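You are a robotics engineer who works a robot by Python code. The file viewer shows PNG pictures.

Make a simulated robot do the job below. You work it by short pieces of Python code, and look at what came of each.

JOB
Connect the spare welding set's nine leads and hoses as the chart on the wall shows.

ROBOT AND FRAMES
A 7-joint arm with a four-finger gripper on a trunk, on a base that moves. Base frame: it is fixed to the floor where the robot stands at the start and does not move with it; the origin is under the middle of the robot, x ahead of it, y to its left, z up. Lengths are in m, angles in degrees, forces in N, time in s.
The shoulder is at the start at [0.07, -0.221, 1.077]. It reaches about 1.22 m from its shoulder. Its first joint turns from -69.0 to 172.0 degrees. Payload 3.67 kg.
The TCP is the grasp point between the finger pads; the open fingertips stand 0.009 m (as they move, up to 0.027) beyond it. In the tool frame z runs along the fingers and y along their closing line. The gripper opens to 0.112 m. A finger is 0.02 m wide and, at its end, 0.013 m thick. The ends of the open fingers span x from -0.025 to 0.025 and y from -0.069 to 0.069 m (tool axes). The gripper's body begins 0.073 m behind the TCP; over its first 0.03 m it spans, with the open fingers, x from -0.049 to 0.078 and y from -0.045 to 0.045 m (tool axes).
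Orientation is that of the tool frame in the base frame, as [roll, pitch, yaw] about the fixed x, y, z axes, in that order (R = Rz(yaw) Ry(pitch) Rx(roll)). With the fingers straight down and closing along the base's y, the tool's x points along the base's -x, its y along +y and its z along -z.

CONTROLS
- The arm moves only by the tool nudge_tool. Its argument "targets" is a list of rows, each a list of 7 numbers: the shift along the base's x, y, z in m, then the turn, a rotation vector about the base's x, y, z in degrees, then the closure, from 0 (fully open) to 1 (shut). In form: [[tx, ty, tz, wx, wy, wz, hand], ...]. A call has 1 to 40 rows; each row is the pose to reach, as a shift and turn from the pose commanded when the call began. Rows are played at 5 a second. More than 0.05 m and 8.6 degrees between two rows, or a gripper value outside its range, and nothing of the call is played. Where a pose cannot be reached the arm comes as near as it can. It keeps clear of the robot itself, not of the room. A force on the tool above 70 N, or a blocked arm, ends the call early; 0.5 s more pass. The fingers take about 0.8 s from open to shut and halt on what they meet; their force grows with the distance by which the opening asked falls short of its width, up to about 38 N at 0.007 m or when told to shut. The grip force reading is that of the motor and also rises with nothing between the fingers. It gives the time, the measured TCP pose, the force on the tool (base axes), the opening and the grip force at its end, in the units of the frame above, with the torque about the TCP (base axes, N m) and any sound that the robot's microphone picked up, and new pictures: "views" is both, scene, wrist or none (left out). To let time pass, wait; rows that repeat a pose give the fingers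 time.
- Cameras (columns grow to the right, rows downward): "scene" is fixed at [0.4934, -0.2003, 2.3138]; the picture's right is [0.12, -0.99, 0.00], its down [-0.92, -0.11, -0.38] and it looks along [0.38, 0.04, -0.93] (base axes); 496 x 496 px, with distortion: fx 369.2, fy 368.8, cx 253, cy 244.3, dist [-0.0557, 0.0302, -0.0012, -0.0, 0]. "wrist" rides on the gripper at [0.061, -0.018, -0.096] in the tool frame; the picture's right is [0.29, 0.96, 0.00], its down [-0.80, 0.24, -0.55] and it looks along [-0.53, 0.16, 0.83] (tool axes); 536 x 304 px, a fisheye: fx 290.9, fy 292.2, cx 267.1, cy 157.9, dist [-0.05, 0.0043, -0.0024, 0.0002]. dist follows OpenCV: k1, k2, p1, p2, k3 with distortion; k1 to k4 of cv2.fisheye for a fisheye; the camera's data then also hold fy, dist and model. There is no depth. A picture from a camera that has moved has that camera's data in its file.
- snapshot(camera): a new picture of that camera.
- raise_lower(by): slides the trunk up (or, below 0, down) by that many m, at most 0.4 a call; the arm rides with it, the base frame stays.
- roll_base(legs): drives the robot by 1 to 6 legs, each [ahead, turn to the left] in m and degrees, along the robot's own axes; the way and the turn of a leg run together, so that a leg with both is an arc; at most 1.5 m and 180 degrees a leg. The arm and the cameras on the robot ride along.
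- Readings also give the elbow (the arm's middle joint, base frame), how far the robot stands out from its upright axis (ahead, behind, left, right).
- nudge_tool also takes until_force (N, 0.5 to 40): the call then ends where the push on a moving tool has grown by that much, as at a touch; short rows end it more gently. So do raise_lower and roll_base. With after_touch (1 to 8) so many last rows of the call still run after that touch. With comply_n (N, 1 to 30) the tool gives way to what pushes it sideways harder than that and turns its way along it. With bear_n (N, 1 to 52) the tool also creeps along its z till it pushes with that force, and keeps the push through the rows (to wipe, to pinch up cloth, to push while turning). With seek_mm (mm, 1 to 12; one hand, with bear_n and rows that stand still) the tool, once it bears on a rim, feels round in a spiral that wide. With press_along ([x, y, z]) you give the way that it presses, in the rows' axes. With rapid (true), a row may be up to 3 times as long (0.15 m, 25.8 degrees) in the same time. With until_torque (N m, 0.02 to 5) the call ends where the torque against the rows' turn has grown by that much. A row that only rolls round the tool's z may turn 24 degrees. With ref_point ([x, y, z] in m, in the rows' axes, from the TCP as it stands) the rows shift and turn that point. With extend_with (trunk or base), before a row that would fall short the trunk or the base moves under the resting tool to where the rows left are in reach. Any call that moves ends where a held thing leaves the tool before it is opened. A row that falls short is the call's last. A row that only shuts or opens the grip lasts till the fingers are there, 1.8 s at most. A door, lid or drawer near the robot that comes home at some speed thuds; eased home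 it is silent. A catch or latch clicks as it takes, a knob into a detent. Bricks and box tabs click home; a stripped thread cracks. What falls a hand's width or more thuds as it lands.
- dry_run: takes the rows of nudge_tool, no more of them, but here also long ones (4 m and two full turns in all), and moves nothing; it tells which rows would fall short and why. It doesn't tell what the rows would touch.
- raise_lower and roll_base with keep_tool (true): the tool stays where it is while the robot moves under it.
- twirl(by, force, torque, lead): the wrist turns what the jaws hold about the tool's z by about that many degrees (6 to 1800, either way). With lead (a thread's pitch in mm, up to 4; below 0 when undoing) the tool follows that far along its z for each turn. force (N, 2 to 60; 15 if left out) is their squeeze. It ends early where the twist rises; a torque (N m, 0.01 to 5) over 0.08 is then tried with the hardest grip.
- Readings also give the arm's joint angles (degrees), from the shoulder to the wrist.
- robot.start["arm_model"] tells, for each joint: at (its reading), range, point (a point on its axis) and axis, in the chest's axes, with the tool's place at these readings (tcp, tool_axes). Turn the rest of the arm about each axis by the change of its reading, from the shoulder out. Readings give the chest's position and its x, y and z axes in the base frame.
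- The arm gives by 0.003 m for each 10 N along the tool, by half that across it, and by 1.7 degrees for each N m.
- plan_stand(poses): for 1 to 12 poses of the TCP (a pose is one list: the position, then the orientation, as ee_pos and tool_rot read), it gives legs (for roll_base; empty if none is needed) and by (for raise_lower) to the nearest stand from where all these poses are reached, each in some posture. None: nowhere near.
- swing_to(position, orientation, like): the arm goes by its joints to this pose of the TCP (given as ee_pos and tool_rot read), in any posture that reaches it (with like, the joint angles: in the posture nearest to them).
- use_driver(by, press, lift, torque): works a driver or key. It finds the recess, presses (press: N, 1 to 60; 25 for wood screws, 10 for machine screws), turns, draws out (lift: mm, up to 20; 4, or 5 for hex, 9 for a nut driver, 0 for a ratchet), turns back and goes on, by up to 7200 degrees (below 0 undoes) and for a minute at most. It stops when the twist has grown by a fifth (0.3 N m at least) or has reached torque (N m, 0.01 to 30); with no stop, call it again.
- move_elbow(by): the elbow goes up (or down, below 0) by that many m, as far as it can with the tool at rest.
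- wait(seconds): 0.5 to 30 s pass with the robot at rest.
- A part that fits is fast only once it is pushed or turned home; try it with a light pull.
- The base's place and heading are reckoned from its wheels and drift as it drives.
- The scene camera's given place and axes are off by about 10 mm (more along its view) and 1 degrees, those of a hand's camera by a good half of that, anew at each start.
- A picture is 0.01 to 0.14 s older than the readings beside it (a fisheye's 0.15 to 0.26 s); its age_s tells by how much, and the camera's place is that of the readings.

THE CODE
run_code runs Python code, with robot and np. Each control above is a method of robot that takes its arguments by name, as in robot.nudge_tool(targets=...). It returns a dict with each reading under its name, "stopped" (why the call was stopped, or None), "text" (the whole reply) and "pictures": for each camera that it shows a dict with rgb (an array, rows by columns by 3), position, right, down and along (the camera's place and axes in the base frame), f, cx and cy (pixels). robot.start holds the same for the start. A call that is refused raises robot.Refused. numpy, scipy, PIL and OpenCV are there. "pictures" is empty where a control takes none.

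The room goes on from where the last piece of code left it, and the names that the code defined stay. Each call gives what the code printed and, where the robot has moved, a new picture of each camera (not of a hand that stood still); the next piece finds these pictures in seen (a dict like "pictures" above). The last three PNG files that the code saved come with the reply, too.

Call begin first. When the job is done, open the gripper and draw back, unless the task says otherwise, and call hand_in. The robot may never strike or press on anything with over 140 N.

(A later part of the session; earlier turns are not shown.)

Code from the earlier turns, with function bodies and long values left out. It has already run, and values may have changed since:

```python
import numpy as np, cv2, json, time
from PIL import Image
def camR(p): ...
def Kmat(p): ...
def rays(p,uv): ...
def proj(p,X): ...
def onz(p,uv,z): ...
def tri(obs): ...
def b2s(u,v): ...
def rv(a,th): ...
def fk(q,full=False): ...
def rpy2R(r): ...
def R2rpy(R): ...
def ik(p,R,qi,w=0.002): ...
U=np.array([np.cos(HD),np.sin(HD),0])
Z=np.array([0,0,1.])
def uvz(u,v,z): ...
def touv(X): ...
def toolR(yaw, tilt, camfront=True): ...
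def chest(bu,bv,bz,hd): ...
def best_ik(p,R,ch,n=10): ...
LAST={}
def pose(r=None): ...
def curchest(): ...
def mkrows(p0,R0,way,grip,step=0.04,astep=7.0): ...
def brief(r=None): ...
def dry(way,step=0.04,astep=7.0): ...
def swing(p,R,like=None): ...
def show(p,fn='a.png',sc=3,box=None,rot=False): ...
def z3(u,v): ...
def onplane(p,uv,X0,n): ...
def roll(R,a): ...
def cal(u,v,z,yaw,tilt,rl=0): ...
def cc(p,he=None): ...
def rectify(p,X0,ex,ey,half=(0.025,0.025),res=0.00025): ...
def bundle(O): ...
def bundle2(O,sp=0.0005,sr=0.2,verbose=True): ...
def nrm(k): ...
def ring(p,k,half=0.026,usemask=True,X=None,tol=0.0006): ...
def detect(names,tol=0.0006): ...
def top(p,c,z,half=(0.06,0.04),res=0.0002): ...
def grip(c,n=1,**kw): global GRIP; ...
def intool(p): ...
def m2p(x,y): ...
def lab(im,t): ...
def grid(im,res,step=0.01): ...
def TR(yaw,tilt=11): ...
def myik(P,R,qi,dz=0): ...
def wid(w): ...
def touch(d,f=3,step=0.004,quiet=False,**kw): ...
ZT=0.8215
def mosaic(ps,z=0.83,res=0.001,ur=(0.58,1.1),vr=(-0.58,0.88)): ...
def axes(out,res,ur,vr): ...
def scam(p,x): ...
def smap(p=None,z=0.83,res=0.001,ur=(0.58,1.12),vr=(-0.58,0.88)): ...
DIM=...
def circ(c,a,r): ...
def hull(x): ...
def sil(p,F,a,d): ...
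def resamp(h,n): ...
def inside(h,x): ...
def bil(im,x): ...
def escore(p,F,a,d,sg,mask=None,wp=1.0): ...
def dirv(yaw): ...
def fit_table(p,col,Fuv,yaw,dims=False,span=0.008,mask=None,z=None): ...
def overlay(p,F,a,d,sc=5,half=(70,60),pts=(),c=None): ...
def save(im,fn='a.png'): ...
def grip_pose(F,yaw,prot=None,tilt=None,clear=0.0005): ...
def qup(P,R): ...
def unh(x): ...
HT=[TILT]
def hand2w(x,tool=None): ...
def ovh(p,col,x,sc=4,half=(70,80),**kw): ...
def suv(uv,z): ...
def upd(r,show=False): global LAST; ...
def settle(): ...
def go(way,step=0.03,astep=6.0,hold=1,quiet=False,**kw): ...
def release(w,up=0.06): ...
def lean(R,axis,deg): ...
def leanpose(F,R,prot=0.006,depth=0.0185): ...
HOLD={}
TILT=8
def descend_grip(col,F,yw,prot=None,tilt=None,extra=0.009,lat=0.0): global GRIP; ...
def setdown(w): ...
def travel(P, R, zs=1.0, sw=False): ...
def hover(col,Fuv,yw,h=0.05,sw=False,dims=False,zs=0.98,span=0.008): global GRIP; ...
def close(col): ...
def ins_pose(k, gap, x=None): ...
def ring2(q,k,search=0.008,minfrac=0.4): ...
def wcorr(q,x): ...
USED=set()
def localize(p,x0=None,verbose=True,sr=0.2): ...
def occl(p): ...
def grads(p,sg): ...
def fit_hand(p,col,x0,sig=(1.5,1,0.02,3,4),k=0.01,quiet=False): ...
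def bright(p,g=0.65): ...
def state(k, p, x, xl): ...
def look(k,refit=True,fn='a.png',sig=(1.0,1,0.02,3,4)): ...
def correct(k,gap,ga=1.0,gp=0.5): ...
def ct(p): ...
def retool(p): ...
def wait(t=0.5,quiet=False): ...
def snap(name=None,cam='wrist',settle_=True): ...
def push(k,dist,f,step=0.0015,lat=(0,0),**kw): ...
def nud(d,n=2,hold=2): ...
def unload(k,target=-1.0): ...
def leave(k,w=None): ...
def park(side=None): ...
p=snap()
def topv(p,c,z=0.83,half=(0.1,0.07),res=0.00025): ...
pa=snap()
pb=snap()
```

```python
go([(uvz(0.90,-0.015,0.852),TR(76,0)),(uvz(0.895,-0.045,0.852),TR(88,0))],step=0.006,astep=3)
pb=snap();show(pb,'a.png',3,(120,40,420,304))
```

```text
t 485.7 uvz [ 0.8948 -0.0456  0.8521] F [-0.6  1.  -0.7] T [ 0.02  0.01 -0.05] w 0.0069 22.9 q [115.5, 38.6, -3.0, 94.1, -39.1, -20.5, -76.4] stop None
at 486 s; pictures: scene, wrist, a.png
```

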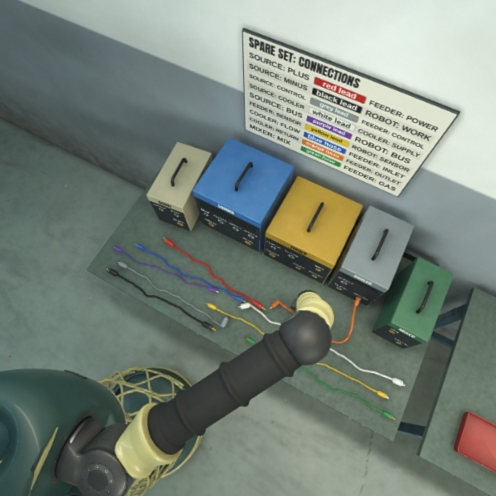

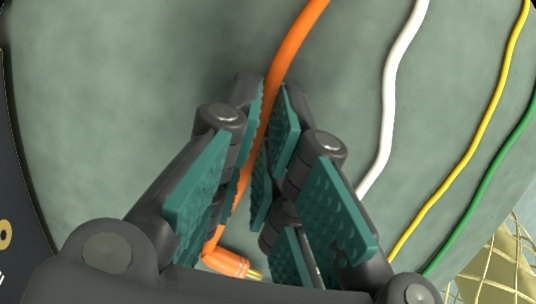

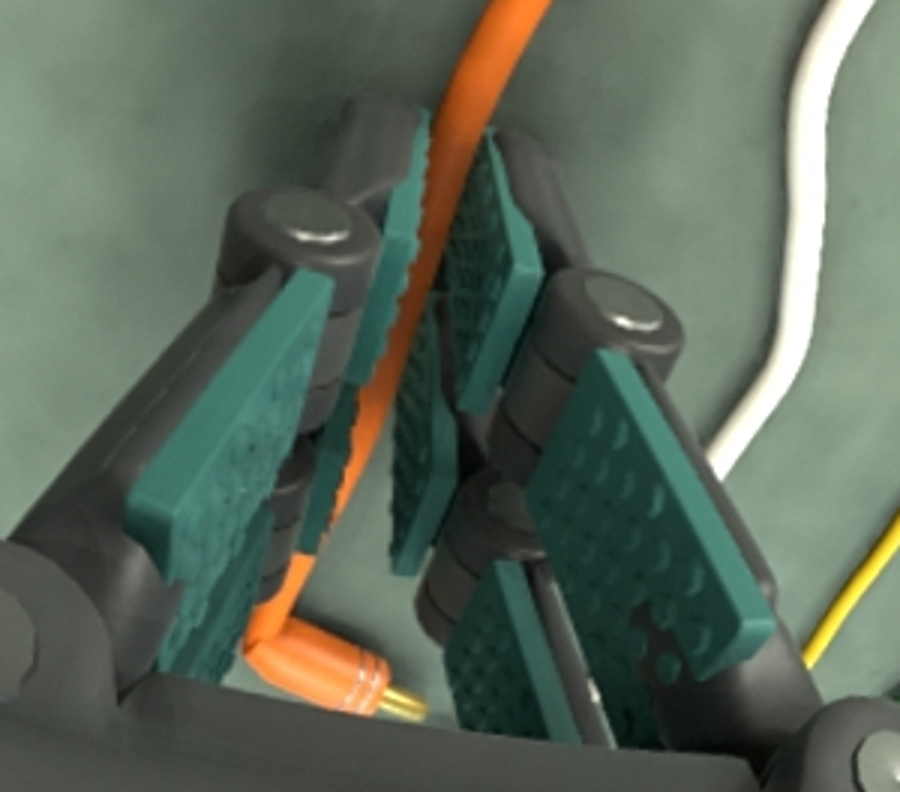

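```python
go((uvz(0.93,0.02,0.85),TR(75,0)),step=0.008,astep=3)
grip(wid(0.012),2);grip(wid(0.03),2);wait(1)
GRIP=wid(0.07)
go([(pose()[0]+Z*0.04,None),(uvz(0.92,0.10,0.93),TR(90,0))],step=0.015)
p=snap();save(topv(p,(0.91,0.12),0.828))
```

```text
t 490.6 uvz [0.9304 0.0198 0.8496] F [-0.4  0.3  0. ] T [ 0.05 -0.    0.01] w 0.0066 22.6 q [112.8, 30.9, -1.2, 91.9, -31.7, -20.6, -64.3] stop None 
t 492.9 uvz [0.9306 0.0197 0.8494] F [ 0.4 -0.   0.4] T [ 0.04 -0.02  0.  ] w 0.03 0.7 q [112.7, 31.1, -1.1, 91.8, -31.7, -20.7, -64.3] stop None 
t 496.0 uvz [0.92   0.0991 0.9296] F [ 1.2  0.  -0.4] T [-0.04  0.03  0.01] w 0.0693 0.1 q [121.5, 25.3, -0.8, 100.6, -36.0, -21.8, -67.8] stop None
at 496 s; pictures: scene, wrist, a.png
```

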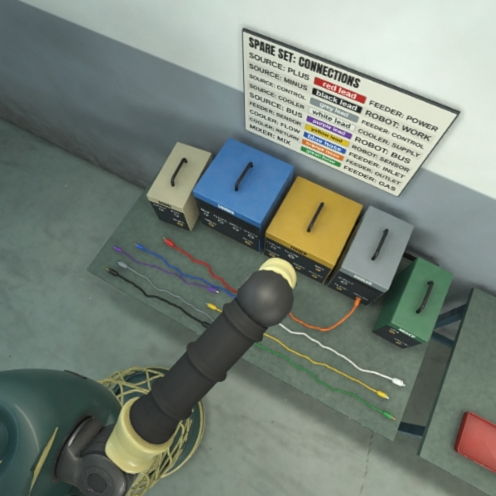

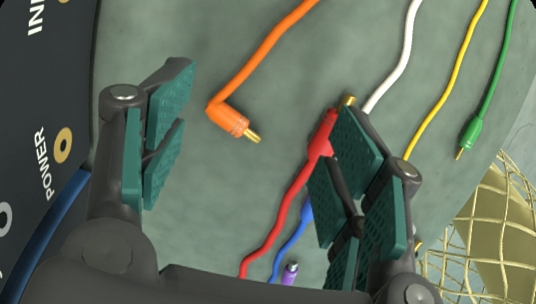

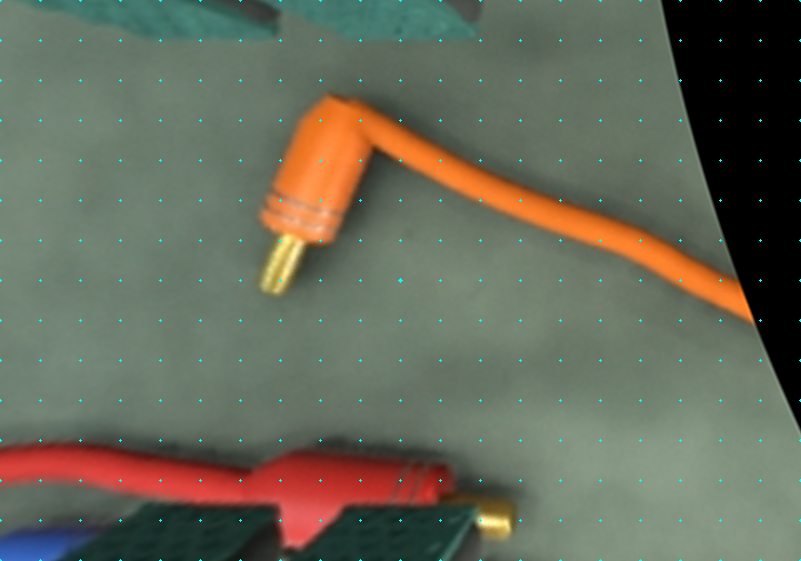

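```python
def reorient(col,F,yw,yw2,shift=np.zeros(3),ahead=0.011,extra=0.012,flip=False):
    global GRIP
    d=DIM[col];J=F-dirv(yw)*(d[1]+d[2]);GRIP=wid(2*d[0]+extra);fl=180 if flip else 0
    def ps(J,y,z): P=J+dirv(y)*(ahead+0.025);P[2]=z;return P,TR(y+fl,0)
    go(ps(J,yw,0.90),astep=7,quiet=True);go(ps(J,yw,0.874),step=0.012,quiet=True,until_force=6)
    r=touch(ps(J,yw,0.8445)[0]-pose()[0],3,0.002,quiet=True);settle();print('down z',pose()[0][2])
    if pose()[0][2]>0.8525: print('TOO HIGH');return False
    grip(wid(2*d[0]+0.001),1);grip(wid(2*d[0]-0.004),2);wait(0.5,True);print('w',LAST['grip_width'],LAST['gripper_force'])
    n=int(abs(yw2-yw)/15)+1
    go([ps(J,yw,0.852)]+[ps(J+shift*i/n,yw+(yw2-yw)*i/n,0.853) for i in range(1,n+1)],step=0.012,astep=6,quiet=True)
    touch(-Z*0.008,3,0.002,quiet=True);grip(wid(2*d[0]+0.002),1);grip(wid(2*d[0]+0.014),2)
    go((pose()[0]+Z*0.04,None),step=0.015)
    return J+shift+dirv(yw2)*(d[1]+d[2])
F,yw,d=fit_table(p,'org',(0.922,0.146),156)
Fn=reorient('org',F,yw,60)
def rehover(col,Fuv,yw,h=0.045,span=0.008,dims=False):
    global GRIP
    GRIP=wid(0.045);P,R=grip_pose(uvz(*Fuv,0.83),yw);go((P+Z*h,R),step=0.02)
    p=snap();F,yw,d=fit_table(p,col,Fuv,yw,span=span,dims=dims);save(overlay(p,F,dirv(yw),d,4,(80,70)));return F,yw,d
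F,yw,d=rehover('org',touv(Fn)[:2],60)
```

```text
fit org F [0.9226 0.145  0.8298] yaw 156.6 score 4.82 
down z 0.847
w 0.0163 17.9
t 519.2 uvz [0.9723 0.1642 0.8882] F [ 0.   0.  -0.2] T [-0.03 -0.01  0.01] w 0.0303 0.0 q [113.6, 17.4, 0.9, 90.8, -20.0, -23.2, -46.3] stop None 
t 521.3 uvz [0.9498 0.1262 0.8944] F [-0.2  0.9  0.2] T [ 0.01  0.02 -0.01] w 0.0443 0.0 q [116.6, 27.5, 2.5, 96.1, -22.4, -17.0, -52.3] stop None 
fit org F [0.9722 0.1633 0.8298] yaw 59.1 score 4.81
at 521 s; pictures: scene, wrist, a.png
```

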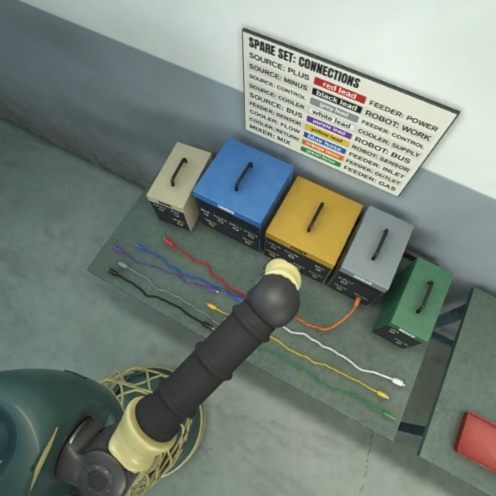

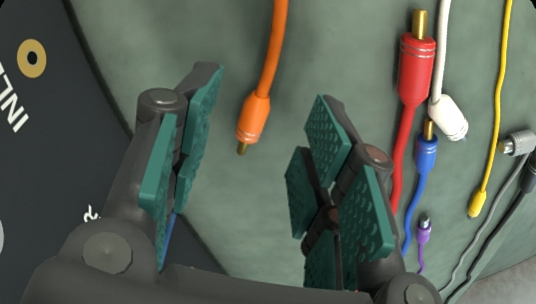

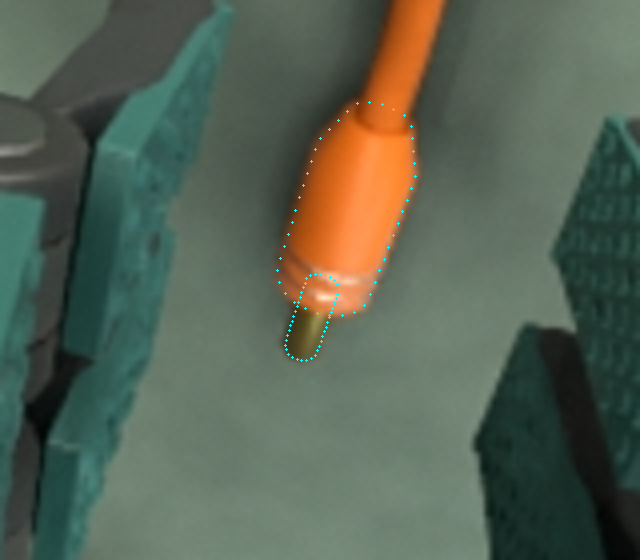

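```python
def descend_grip(col,F,yw,prot=None,tilt=None,extra=0.009,lat=0.0):
    global GRIP
    tilt=TILT if tilt is None else tilt;D=2*DIM[col][0]
    GRIP=wid(D+extra)
    P,R=grip_pose(F,yw,prot,tilt);P=P+dirv(yw+90)*lat
    go((P+Z*0.024,R),step=0.012,quiet=True,until_force=6)
    p0=pose()[0]
    if np.linalg.norm((p0-P)[:2])>0.0012: go((P+Z*0.021,R),quiet=True);p0=pose()[0]
    d=P-p0;r=touch(d*(1+0.004/abs(d[2])),3,0.002,quiet=True);settle()
    e=pose()[0]-P;print('down err',(touv(e)*1000).round(1),'touched' if r['stopped'] else 'no touch')
    if e[2]>0.0028: print('TOO HIGH');return False
    return finish_grip(col,F,yw)
def finish_grip(col,F,yw):
    D=2*DIM[col][0]
    pa=snap();F2,yw2,_=fit_table(pa,col,touv(F)[:2],yw,span=0.002);z0=pose()[0][2]
    grip(wid(D+0.002),1);grip(wid(D-0.003),2);grip(1.0,2);pb=snap();print('w',LAST['grip_width'],LAST['gripper_force'],'rose %.1f'%((pose()[0][2]-z0)*1000))
    t=np.arcsin(-pose()[1][2,0]);HT[0]=np.degrees(t);tp,tR=pa['tool']
    fdir=-tR[:,0]*np.cos(t)+tR[:,2]*np.sin(t)
    h=(DIM[col][0]-0.025*(np.cos(t)+np.sin(t)))*1000-0.4;hm=(ZT+DIM[col][0]-tp[2])*1000
    x0=[((F2-tp)@fdir)*1000-15+(hm-h)*0.9,0,h,0,0]
    x=fit_hand(pb,col,x0,sig=(1.5,0.7,0.02,0.05,1.0));print('x0',np.round(x0,1),'hm %.1f tilt %.1f'%(hm,HT[0]))
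    HOLD.update(col=col,x=x,xg=x,x0=x0,pic=pb,pre=pa,F=F2,yw=yw2,xl=None)
    return True
def align(k):
    look(k,fn=None);ims=[HOLD['im']];correct(k,0.007);t,an=look(k,fn=None)
    for i in range(2):
        if np.hypot(t[1],t[2])>0.7 or abs(an[0])>1.5:
            correct(k,0.005,ga=0.7,gp=0.2);t,an=look(k,fn=None)
    ims.append(HOLD['im']);brief();save(np.hstack(ims));return t,an
ok=descend_grip('org',F,yw)
if ok:
    P,R=ins_pose('F_OUTLET',0.025)
    go([(pose()[0]+Z*0.045-U*0.005,None),(uvz(0.955,0.04,0.90),TR(25,8)),(P,R)],step=0.012,astep=4)
    align('F_OUTLET')
```

```text
down err [-1.   0.7  1.8] touched
fit org F [0.972  0.1633 0.8298] yaw 58.1 score 4.54 
w 0.0164 37.4 rose -0.3
hand [ 23.31  -0.03 -20.41  -0.    -1.15] score 4.12
x0 [ 23.    0.  -20.4   0.    0. ] hm -21.5 tilt 8.2
t 536.0 uvz [ 0.9807 -0.0249  0.8968] F [ 0.4  0.8 -0.2] T [-0.02  0.    0.02] w 0.0164 37.9 q [116.2, 27.4, -10.0, 89.6, 0.4, -15.8, -20.6] stop None 
hand [ 23.62  -0.05 -20.41  -0.26  -0.83] score 4.41
loc [-1.6  1.5 -1.9] ['F_POWER', 'F_OUTLET', 'C_SUPPLY', 'C_FLOW', 'S_PLUS'] | tip(in,left,up) mm [-24.7   1.3  -1.6] yaw,pitch [ 0.5 -0.3]
hand [ 23.53  -0.08 -20.41   0.35  -0.85] score 4.39
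loc [-1.2  0.8 -1.6] ['F_POWER', 'F_OUTLET', 'C_SUPPLY', 'C_FLOW', 'S_PLUS'] | tip(in,left,up) mm [-7.4 -0.  -0.2] yaw,pitch [-0.   0.3]
t 538.0 uvz [ 0.999  -0.0265  0.8966] F [-0.2  0.9 -0.9] T [0.01 0.   0.01] w 0.0164 37.1 q [115.2, 27.0, -9.6, 86.8, 0.8, -17.7, -20.0] stop None
at 538 s; pictures: scene, wrist, a.png
```

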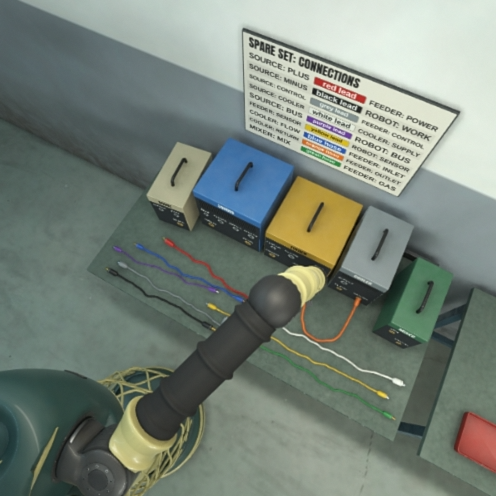

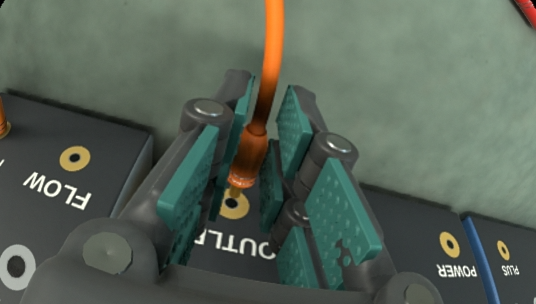

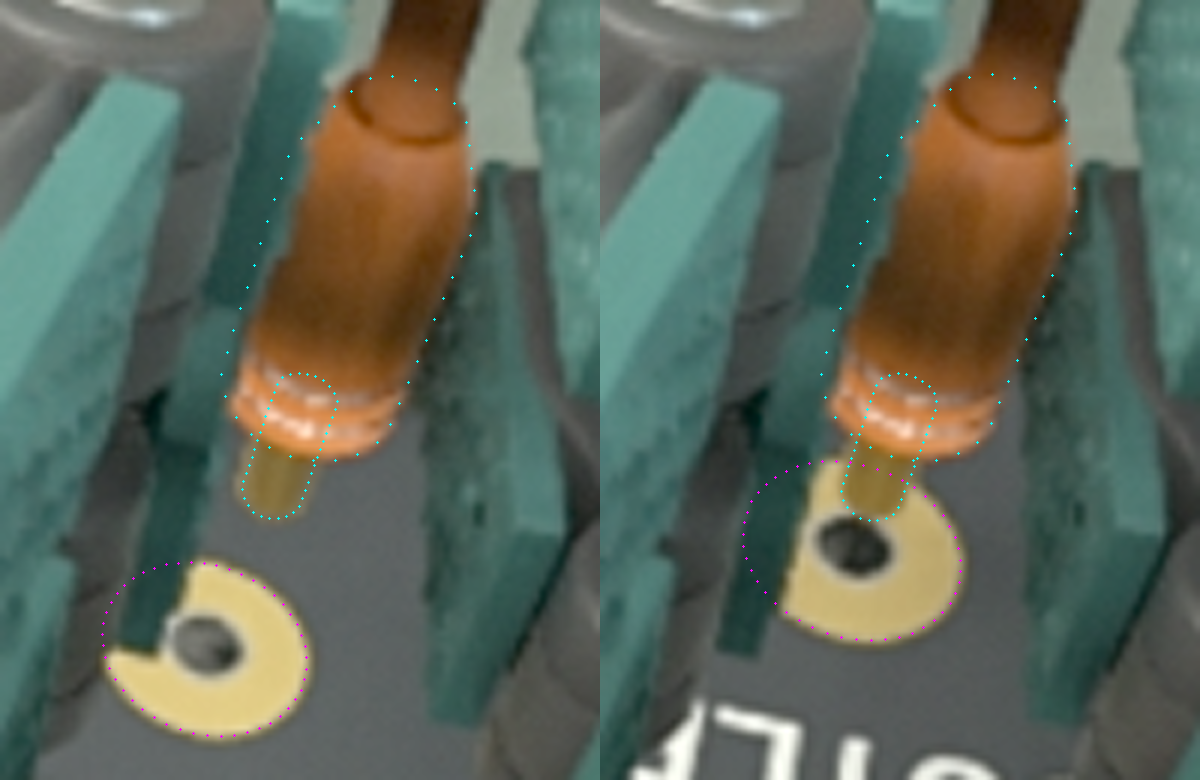

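```python
def insert(k,fmax=22):
    n,l=nrm(k);Lp=DIM[HOLD['col']][5];t,an=HOLD['st'];settle();p0=pose()[0];d0=t[0]/1000
    depth=lambda:d0+(pose()[0]-p0)@n
    r=push(k,-d0+Lp*0.8,6);sn='heard' in r;wait(0.5,True);print('depth %.1f'%(depth()*1000))
    if depth()<0.003: print('NOT IN');look(k,refit=False);return False
    for i in range(2):
        r=push(k,max(0,Lp-depth())+(0.006 if i==0 else 0.004),fmax,step=0.001);sn=sn or 'heard' in r;wait(0.5,True)
        print('depth %.1f of %.1f'%(depth()*1000,Lp*1000),'F',touv(LAST['force']).round(1),'T',touv(LAST['torque']).round(2),'snap',sn)
        if sn or r['stopped']: break
    look(k,refit=False)
    return sn
def pulltest(k,f=6):
    n,l=nrm(k);unload(k);p0=pose()[0]
    for i in range(3):
        r=nud(-n*0.0017);wait(0.5,True);F=np.array(LAST['force'])@n
        if F>f: break
    d=(pose()[0]-p0)@n*1000;print('pull %.1f N, moved %.1f mm'%(F,d));return F>f-1.5 and d>-1.8
sn=insert('F_OUTLET')
if sn and pulltest('F_OUTLET'):
    p=leave('F_OUTLET');show(bright(p),'b.png',2)
```

```text
push moved [15.7  0.7 -0.6] F [ 1.6 -1.5  0. ] T [ 0.    0.04 -0.04] w 0.0164 | stopped in row 14: the force on the tool [('stopped in row 14', "the force on the tool changed by as much as was asked; the commanded pose now lies on the row's line, as far along as the tool got")]
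depth 8.4
push moved [8.3 0.6 1.3] F [-11.3   1.2  -0.6] T [0.02 0.29 0.01] w 0.0164 | no stop [('heard', 'snap')]
depth 16.7 of 15.6 F [-11.4   1.   -0.1] T [0.05 0.27 0.04] snap True
loc [-2.   2.  -1.7] ['F_POWER', 'C_SUPPLY', 'C_FLOW', 'S_PLUS'] | tip(in,left,up) mm [16.   0.2 -0.7] yaw,pitch [ 0. -0.]
pull 8.1 N, moved -0.3 mm
t 559.0 uvz [ 0.9332 -0.0277  0.9971] F [-0.3  0.6  0. ] T [-0.03  0.03 -0.02] w 0.0346 0.1 q [129.8, 26.1, -16.2, 101.5, -1.0, -16.0, -20.2] stop None
at 559 s; pictures: scene, wrist, a.png, b.png
```

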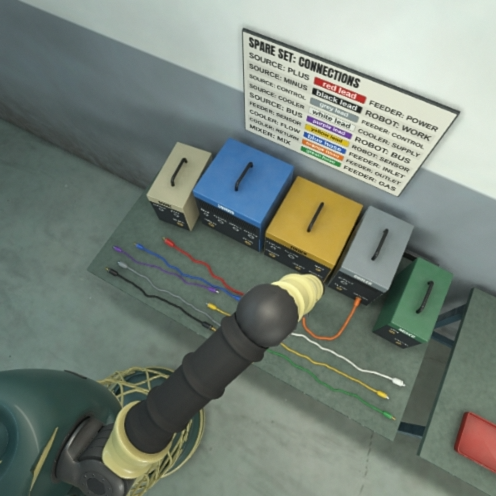

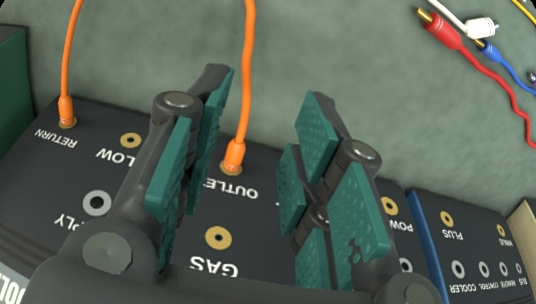

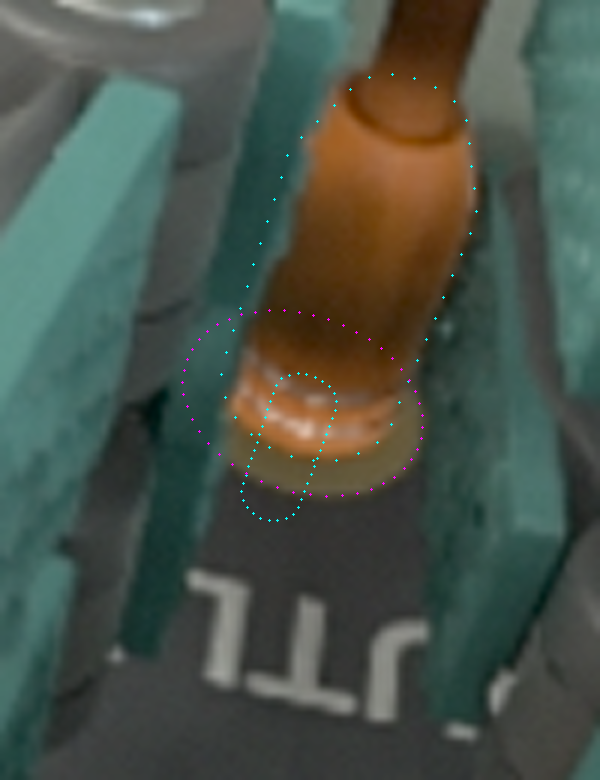

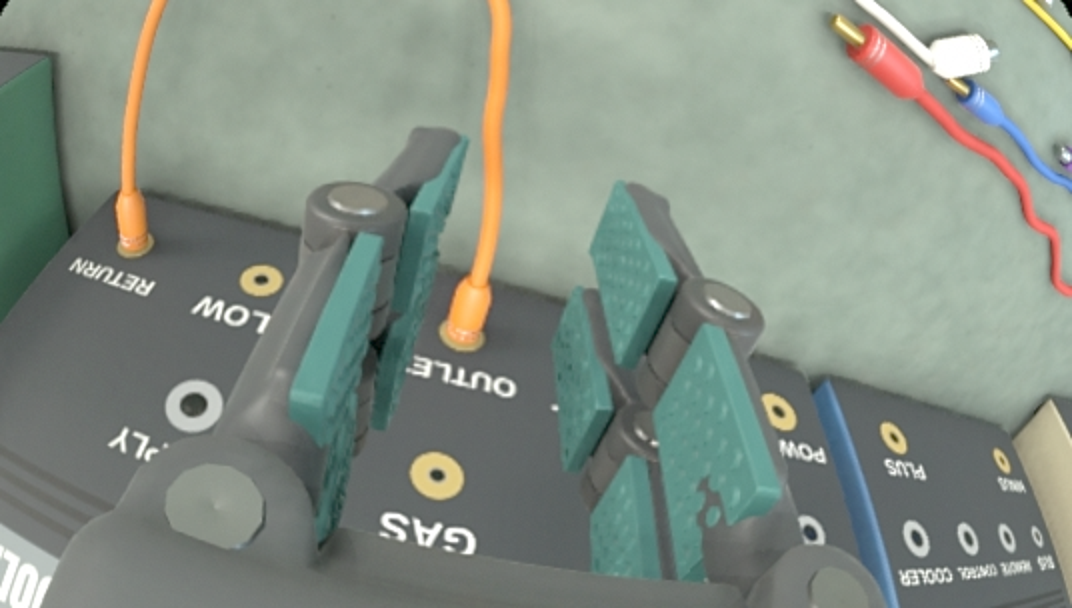

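```python
PROT=0.013
GRIP=wid(0.06)
travel(uvz(0.87,0.36,0.93),TR(-90,0),zs=1.0)
p=snap();save(topv(p,(0.865,0.3),0.826,(0.12,0.06)))
```

```text
t 566.1 uvz [0.8705 0.3604 0.9299] F [-0.2  0.   0.5] T [-0.04  0.03  0.01] w 0.0595 0.1 q [120.6, -13.6, -5.2, 105.2, 37.3, -18.9, 73.9] stop None
at 566 s; pictures: scene, wrist, a.png
```

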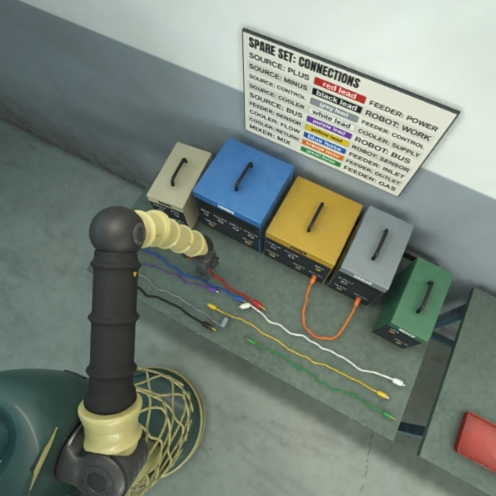

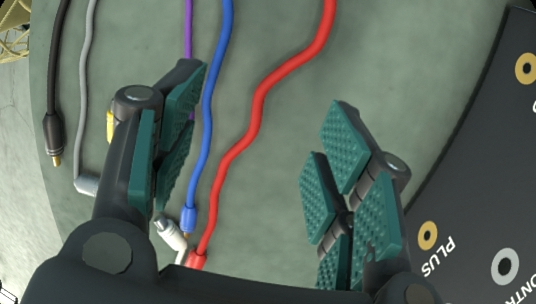

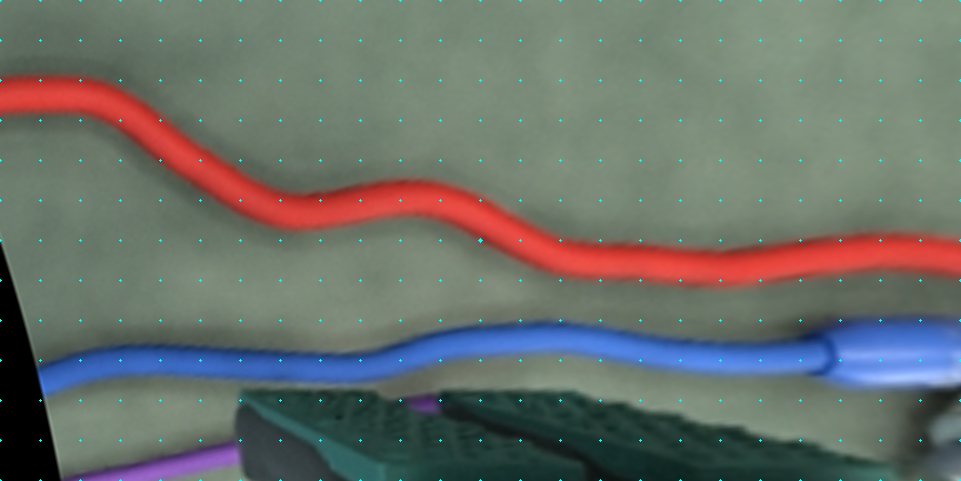

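```python
def cable_grip(u,v,yaw,dia,w=0.022):
    global GRIP
    GRIP=wid(w);go((uvz(u,v,0.872),TR(yaw,0)),step=0.015,quiet=True)
    touch(uvz(u,v,0.844)-pose()[0],3,0.002,quiet=True);settle();print('down z',pose()[0][2])
    if pose()[0][2]>0.8505: print('TOO HIGH');return False
    grip(wid(dia+0.003),1);grip(wid(max(0.0005,dia-0.005)),2);wait();return True
def cable_release(w=0.026,up=0.05):
    touch(-Z*0.012,3,0.002,quiet=True);grip(wid(w*0.55),1);grip(wid(w),2);go((pose()[0]+Z*up,None),step=0.015)
if cable_grip(0.8745,0.333,-90,0.009):
    go([(uvz(0.88,0.333,0.85),TR(-89,0)),(uvz(0.915,0.34,0.85),TR(-80,0))],step=0.006,astep=2)
    cable_release()
GRIP=wid(0.06)
go((uvz(0.91,0.21,0.94),TR(-90,0)))
p=snap();save(topv(p,(0.91,0.16),0.83,(0.12,0.08)))
```

```text
down z 0.8474
t 574.3 uvz [0.8753 0.333  0.8471] F [0.2 0.1 2.1] T [ 0.04 -0.01  0.  ] w 0.0099 28.6 q [111.8, -9.3, -5.2, 100.7, 37.1, -13.4, 71.1] stop None 
t 576.7 uvz [0.915  0.3402 0.85  ] F [-0.3 -0.1 -0.8] T [ 0.03 -0.01 -0.06] w 0.0103 28.7 q [110.6, -10.0, -6.9, 94.8, 32.4, -18.6, 66.8] stop None 
t 581.8 uvz [0.9128 0.3395 0.8966] F [-0.6  0.2  0. ] T [ 0.   -0.01  0.02] w 0.0252 0.0 q [115.3, -10.6, -7.0, 97.8, 32.2, -20.6, 67.0] stop None 
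t 583.9 uvz [0.911  0.2096 0.9416] F [-0.5 -0.2 -0.2] T [ 0.    0.   -0.01] w 0.0593 0.0 q [120.1, -0.8, -11.9, 103.1, 32.2, -20.5, 64.4] stop None
at 584 s; pictures: scene, wrist, a.png
```

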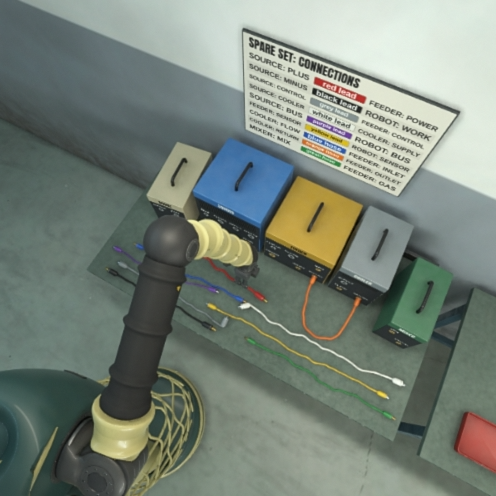

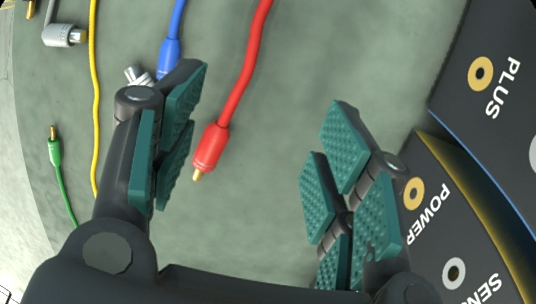

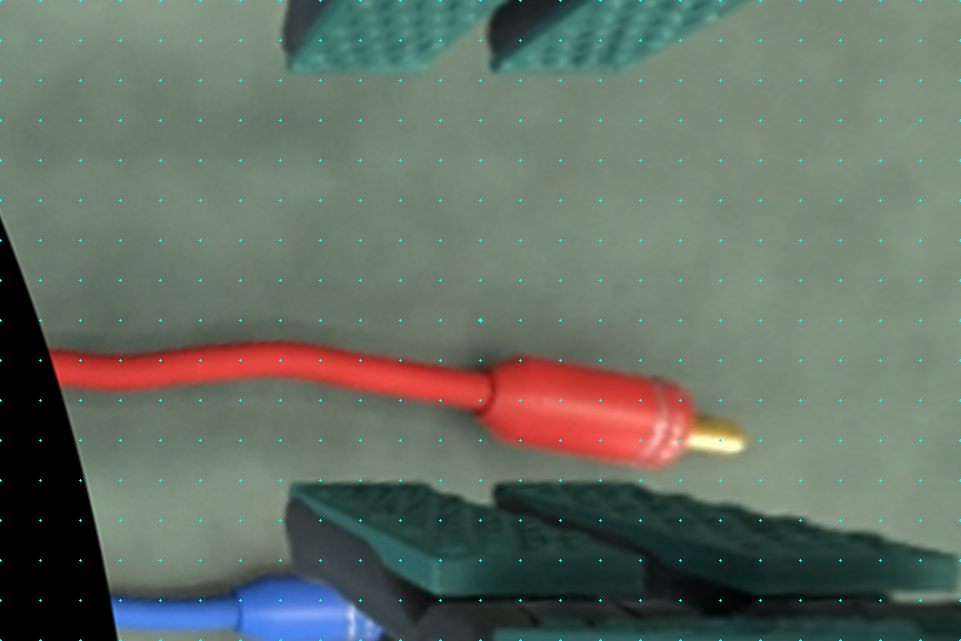

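```python
F,yw,d=rehover('red',(0.883,0.114),-102,dims=True);im0=np.array(Image.open('a.png'));save(im0,'b.png')
DIM['red']=[float(x) for x in d];print(DIM['red'])
```

```text
t 586.0 uvz [0.8914 0.1557 0.8943] F [0.6 0.3 0.5] T [ 0.02 -0.01  0.03] w 0.0444 0.2 q [113.8, -5.4, -18.6, 102.4, 36.6, -19.4, 74.0] stop None 
fit red F [0.8842 0.1147 0.8325] yaw -100.3 score 4.76 [10.9 37.6  8.   6.   4.  18.1]
[0.010916938647123632, 0.03755311718458792, 0.008, 0.006, 0.004044065975642568, 0.018059820550420318]
at 586 s; pictures: scene, wrist, a.png, b.png
```

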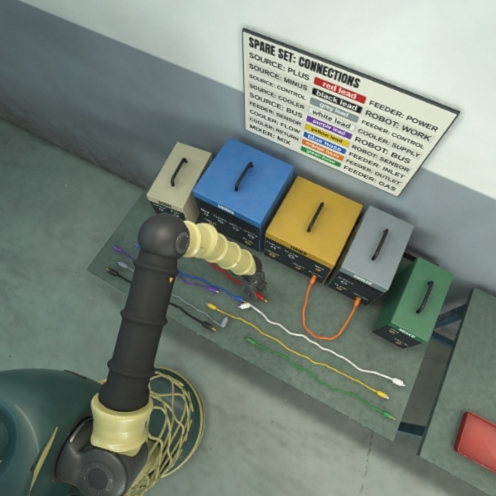

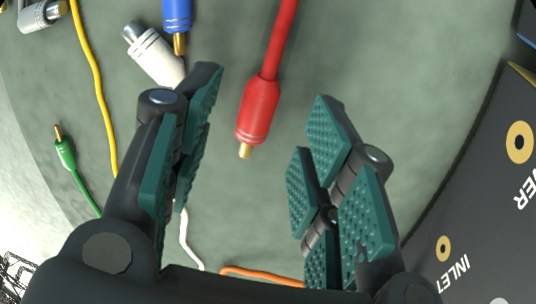

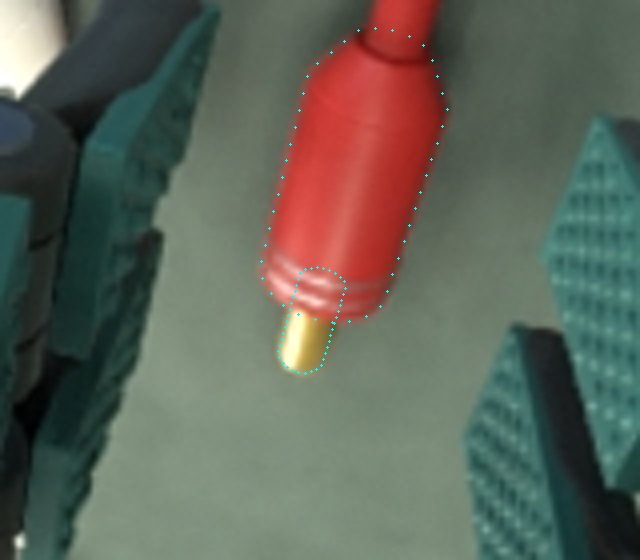

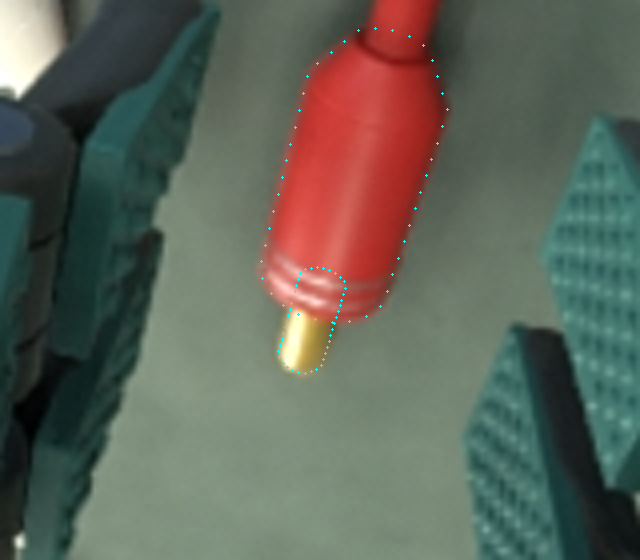

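```python
ok=descend_grip('red',F,yw,prot=0.014,tilt=9)
if ok:
    P,R=ins_pose('F_POWER',0.025)
    go([(pose()[0]+Z*0.045+U*0.02,None),(uvz(0.96,0.16,0.90),TR(-55,9)),(P,R)],step=0.012,astep=4)
    align('F_POWER')
```

```text
down err [ 0.4  0.5 -0.3] touched
fit red F [0.8834 0.1166 0.8324] yaw -100.7 score 4.45 
w 0.0221 37.2 rose 0.9
hand [ 25.18  -0.44 -18.05   0.    -0.57] score 4.11
x0 [ 25.6   0.  -18.    0.    0. ] hm -17.6 tilt 8.9
t 601.9 uvz [0.9736 0.1709 0.8952] F [-0.2 -0.1 -1.5] T [ 0.04 -0.04 -0.06] w 0.0221 36.9 q [115.6, 13.4, -3.1, 96.4, -11.9, -9.7, 7.6] stop None 
hand [ 26.01  -0.42 -18.05  -0.59  -0.46] score 4.26
loc [-2.   3.4 -0.7] ['S_MINUS', 'F_POWER', 'F_INLET'] | tip(in,left,up) mm [-25.9   1.8  -1.1] yaw,pitch [ 0.  -0.6]
hand [ 26.04  -0.4  -18.05  -0.31  -0.36] score 4.21
loc [-0.7  2.3 -1.9] ['S_MINUS', 'F_POWER', 'F_INLET'] | tip(in,left,up) mm [-6.8 -0.4 -0.5] yaw,pitch [ 0.1 -0.3]
t 603.5 uvz [0.9916 0.1679 0.8949] F [0.7 0.3 0.1] T [ 0.02 -0.   -0.05] w 0.0221 37.0 q [114.8, 13.9, -2.6, 93.5, -11.9, -11.9, 7.2] stop None
at 604 s; pictures: scene, wrist, a.png
```

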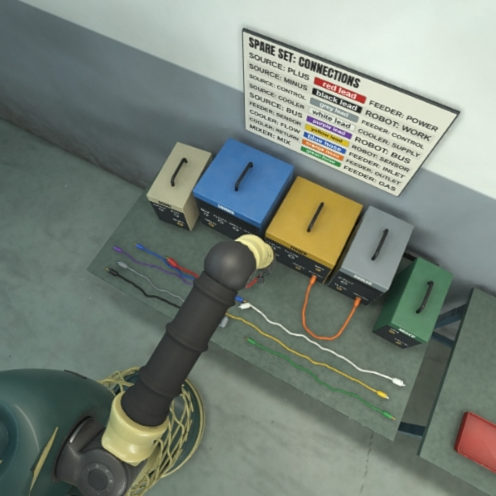

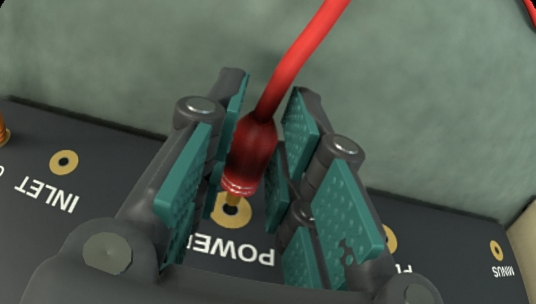

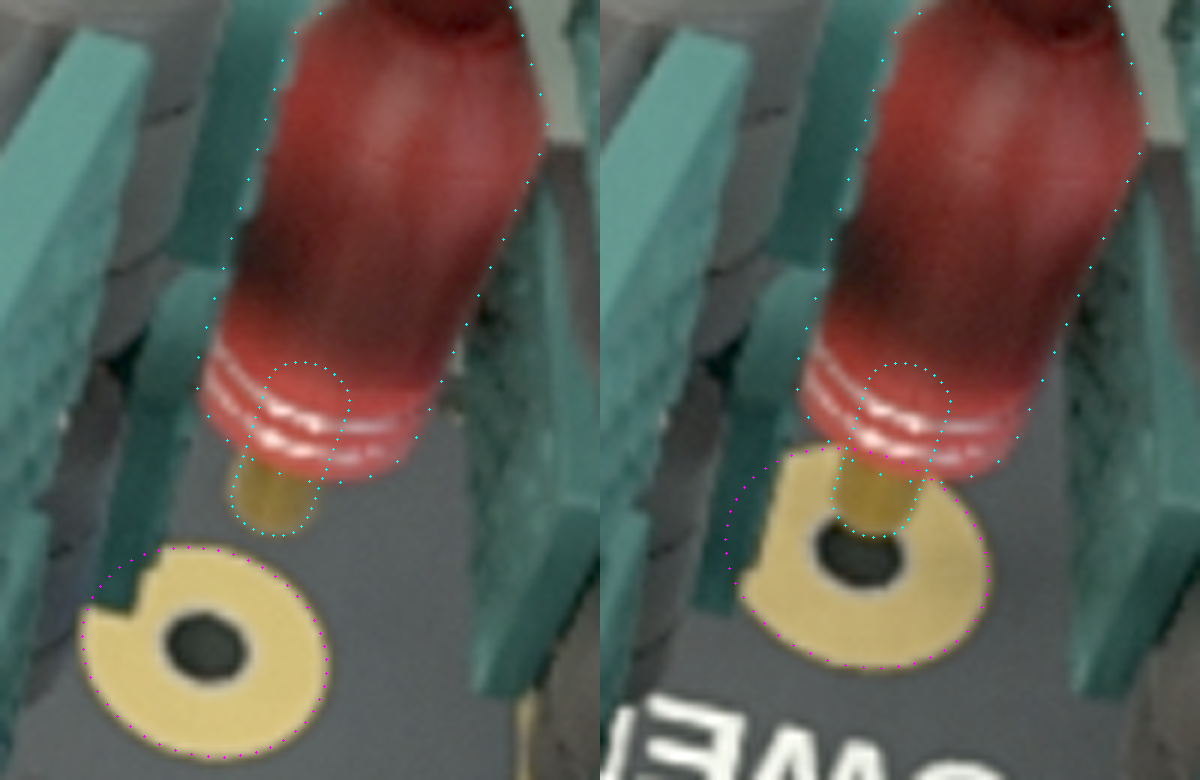

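```python
def finish(k,mapv=None):
    sn=insert(k)
    if sn and pulltest(k):
        im=HOLD['im'];p=leave(k)
        b=cv2.resize(bright(p)['rgb'],None,fx=1.5,fy=1.5,interpolation=cv2.INTER_CUBIC);im=cv2.resize(im,(351,456),interpolation=cv2.INTER_AREA);save(np.hstack([im,b]));return True
    print('NOT DONE');return False
def armaway(u,v,z=1.12,yaw=0):
    go((uvz(u,v,z),TR(yaw,0)),step=0.04,quiet=True);save(smap(),'b.png')
if finish('F_POWER'): armaway(0.85,-0.25)
```

```text
push moved [16.9  1.3 -0.4] F [ 3.2  0.3 -1.9] T [-0.01 -0.06 -0.1 ] w 0.0221 | stopped in row 14: the force on the tool [('stopped in row 14', "the force on the tool changed by as much as was asked; the commanded pose now lies on the row's line, as far along as the tool got")]
depth 10.1
push moved [6.3 1.1 0.6] F [-15.    1.4  -0.7] T [ 0.03  0.29 -0.03] w 0.0221 | no stop []
depth 16.4 of 18.1 F [-16.1   1.    0.2] T [0.03 0.23 0.03] snap False
push moved [ 4.5 -0.5  0.8] F [-20.3   1.4  -1. ] T [ 0.03  0.26 -0.02] w 0.0221 | no stop [('heard', 'snap')]
depth 20.9 of 18.1 F [-20.1   0.9   0.6] T [ 0.07  0.2  -0.02] snap True
loc [-1.5  1.2 -1.9] ['S_MINUS', 'F_CONTROL', 'F_INLET', 'S_PLUS'] | tip(in,left,up) mm [20.  -0.1 -1.1] yaw,pitch [ 0.2 -0.7]
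pull 7.7 N, moved 0.9 mm
t 625.9 uvz [0.9282 0.1677 0.9946] F [ 0.  -0.6 -0.8] T [-0.04  0.    0.02] w 0.0395 0.0 q [128.0, 12.4, -5.9, 108.1, -11.6, -10.0, 7.1] stop None
at 631 s; pictures: scene, wrist, a.png, b.png
```

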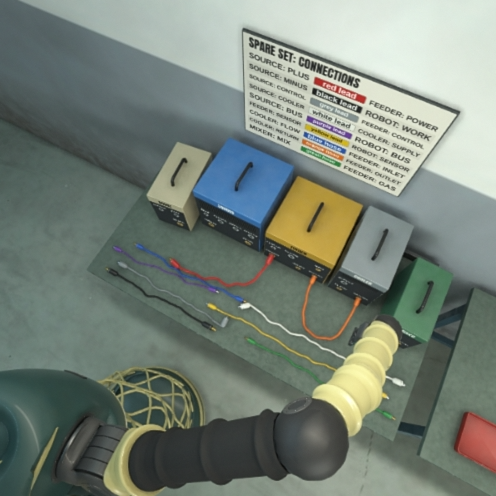

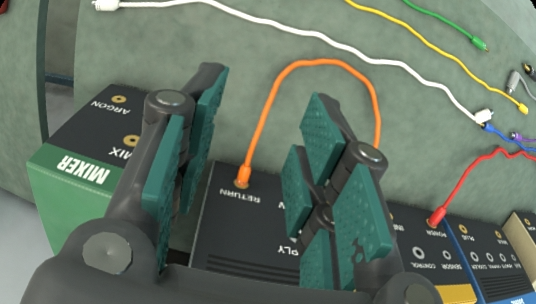

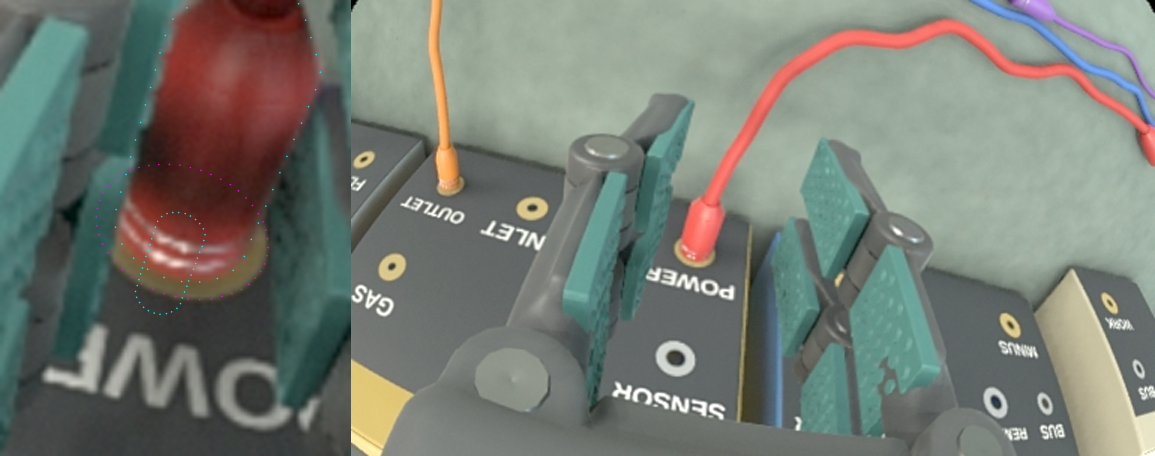

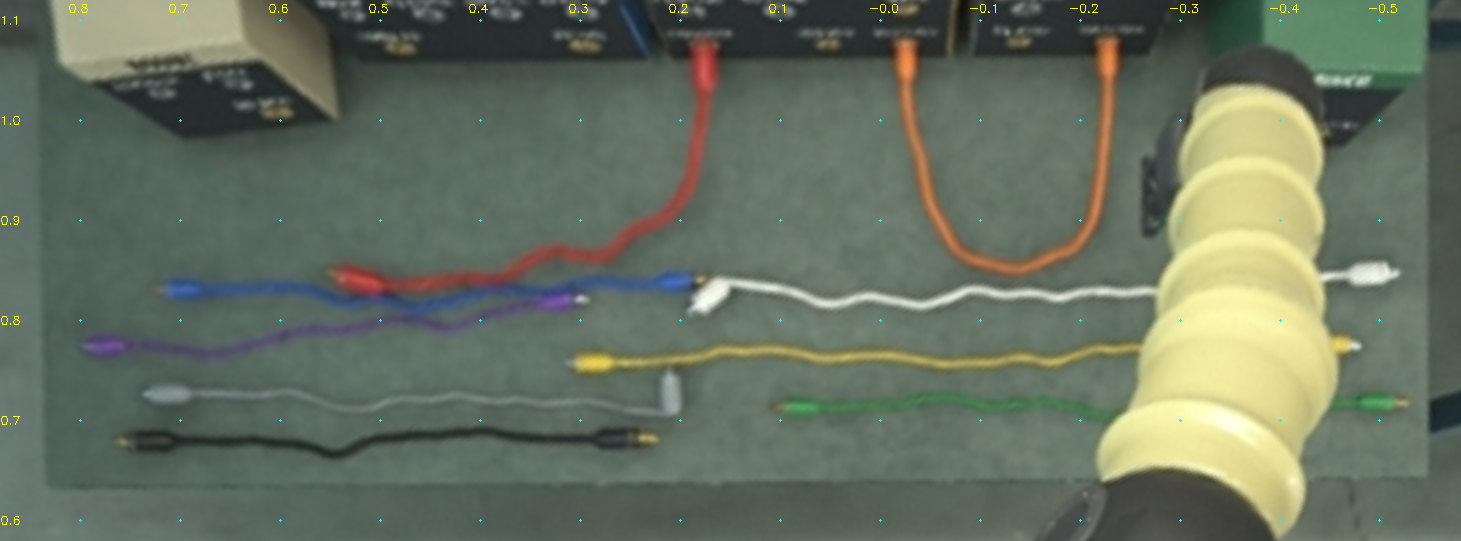

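```python
GRIP=wid(0.06)
travel(uvz(0.86,0.33,0.93),TR(90,0),zs=1.0)
p=snap();save(topv(p,(0.86,0.39),0.826,(0.14,0.06)))
localize(p);
```

```text
t 638.3 uvz [0.8596 0.3303 0.9308] F [ 0.8 -0.2  0.7] T [ 0.01 -0.02 -0.01] w 0.0596 0.1 q [120.4, 7.8, 9.9, 107.9, -45.8, -18.2, -36.6] stop None 
loc [-2.8  1.3 -1.5] [-0.02  0.12  0.13] [('S_MINUS', np.float64(0.94), np.float64(14.1), [0.0, 0.0])]
at 638 s; pictures: scene, wrist, a.png
```

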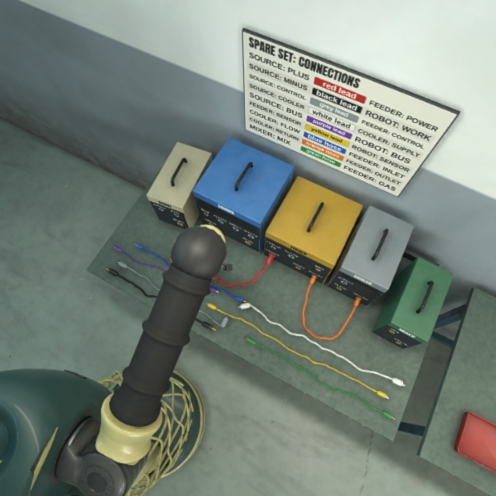

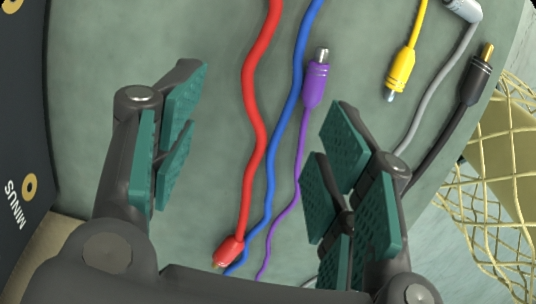

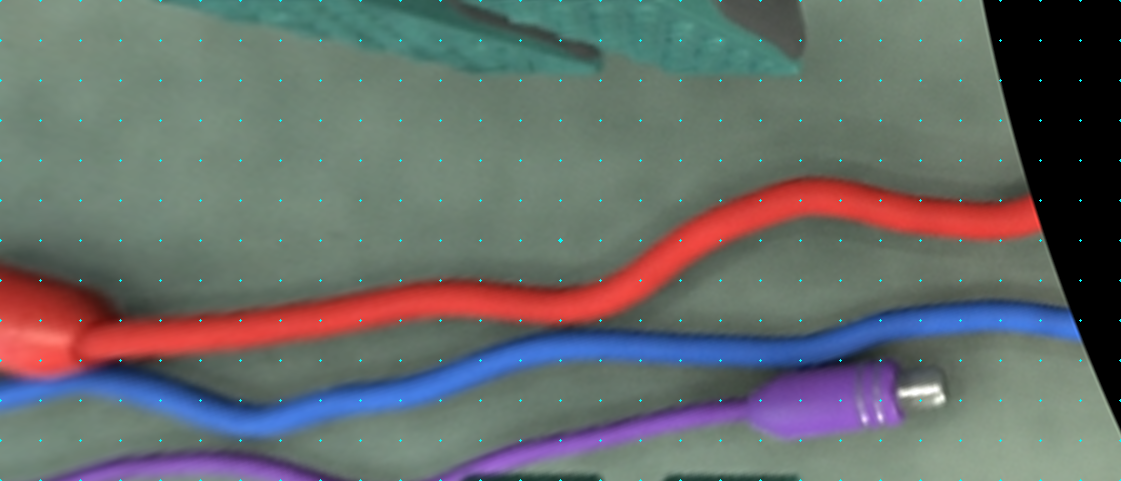

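```python
if cable_grip(0.868,0.324,92,0.009,0.021):
    go([(uvz(0.872,0.324,0.85),TR(90,0)),(uvz(0.885,0.315,0.85),TR(66,0))],step=0.005,astep=2)
    cable_release()
GRIP=wid(0.06)
go((uvz(0.90,0.44,0.94),TR(70,0)))
p=snap();save(topv(p,(0.91,0.47),0.83,(0.12,0.08)))
```

```text
down z 0.8472
t 646.1 uvz [0.8683 0.3235 0.8453] F [-1.2  0.1  0.8] T [ 0.05  0.06 -0.01] w 0.0085 21.7 q [111.5, 7.2, 8.7, 102.0, -47.6, -14.4, -38.5] stop None 
t 649.8 uvz [0.8853 0.3167 0.8519] F [0.5 0.9 0.5] T [0.04 0.01 0.07] w 0.0085 22.2 q [111.9, 6.0, 6.7, 100.0, -35.7, -14.8, -23.7] stop None 
t 655.0 uvz [0.8833 0.3151 0.8958] F [-1.3 -0.3  0.2] T [0.   0.02 0.02] w 0.0257 0.2 q [116.5, 6.9, 7.2, 103.0, -35.3, -16.7, -24.3] stop None 
t 657.0 uvz [0.9015 0.4394 0.9406] F [-0.4  0.6 -0.6] T [-0.01 -0.03  0.01] w 0.0594 0.0 q [118.2, 0.0, 14.5, 97.5, -31.8, -25.0, -22.9] stop None
at 657 s; pictures: scene, wrist, a.png
```

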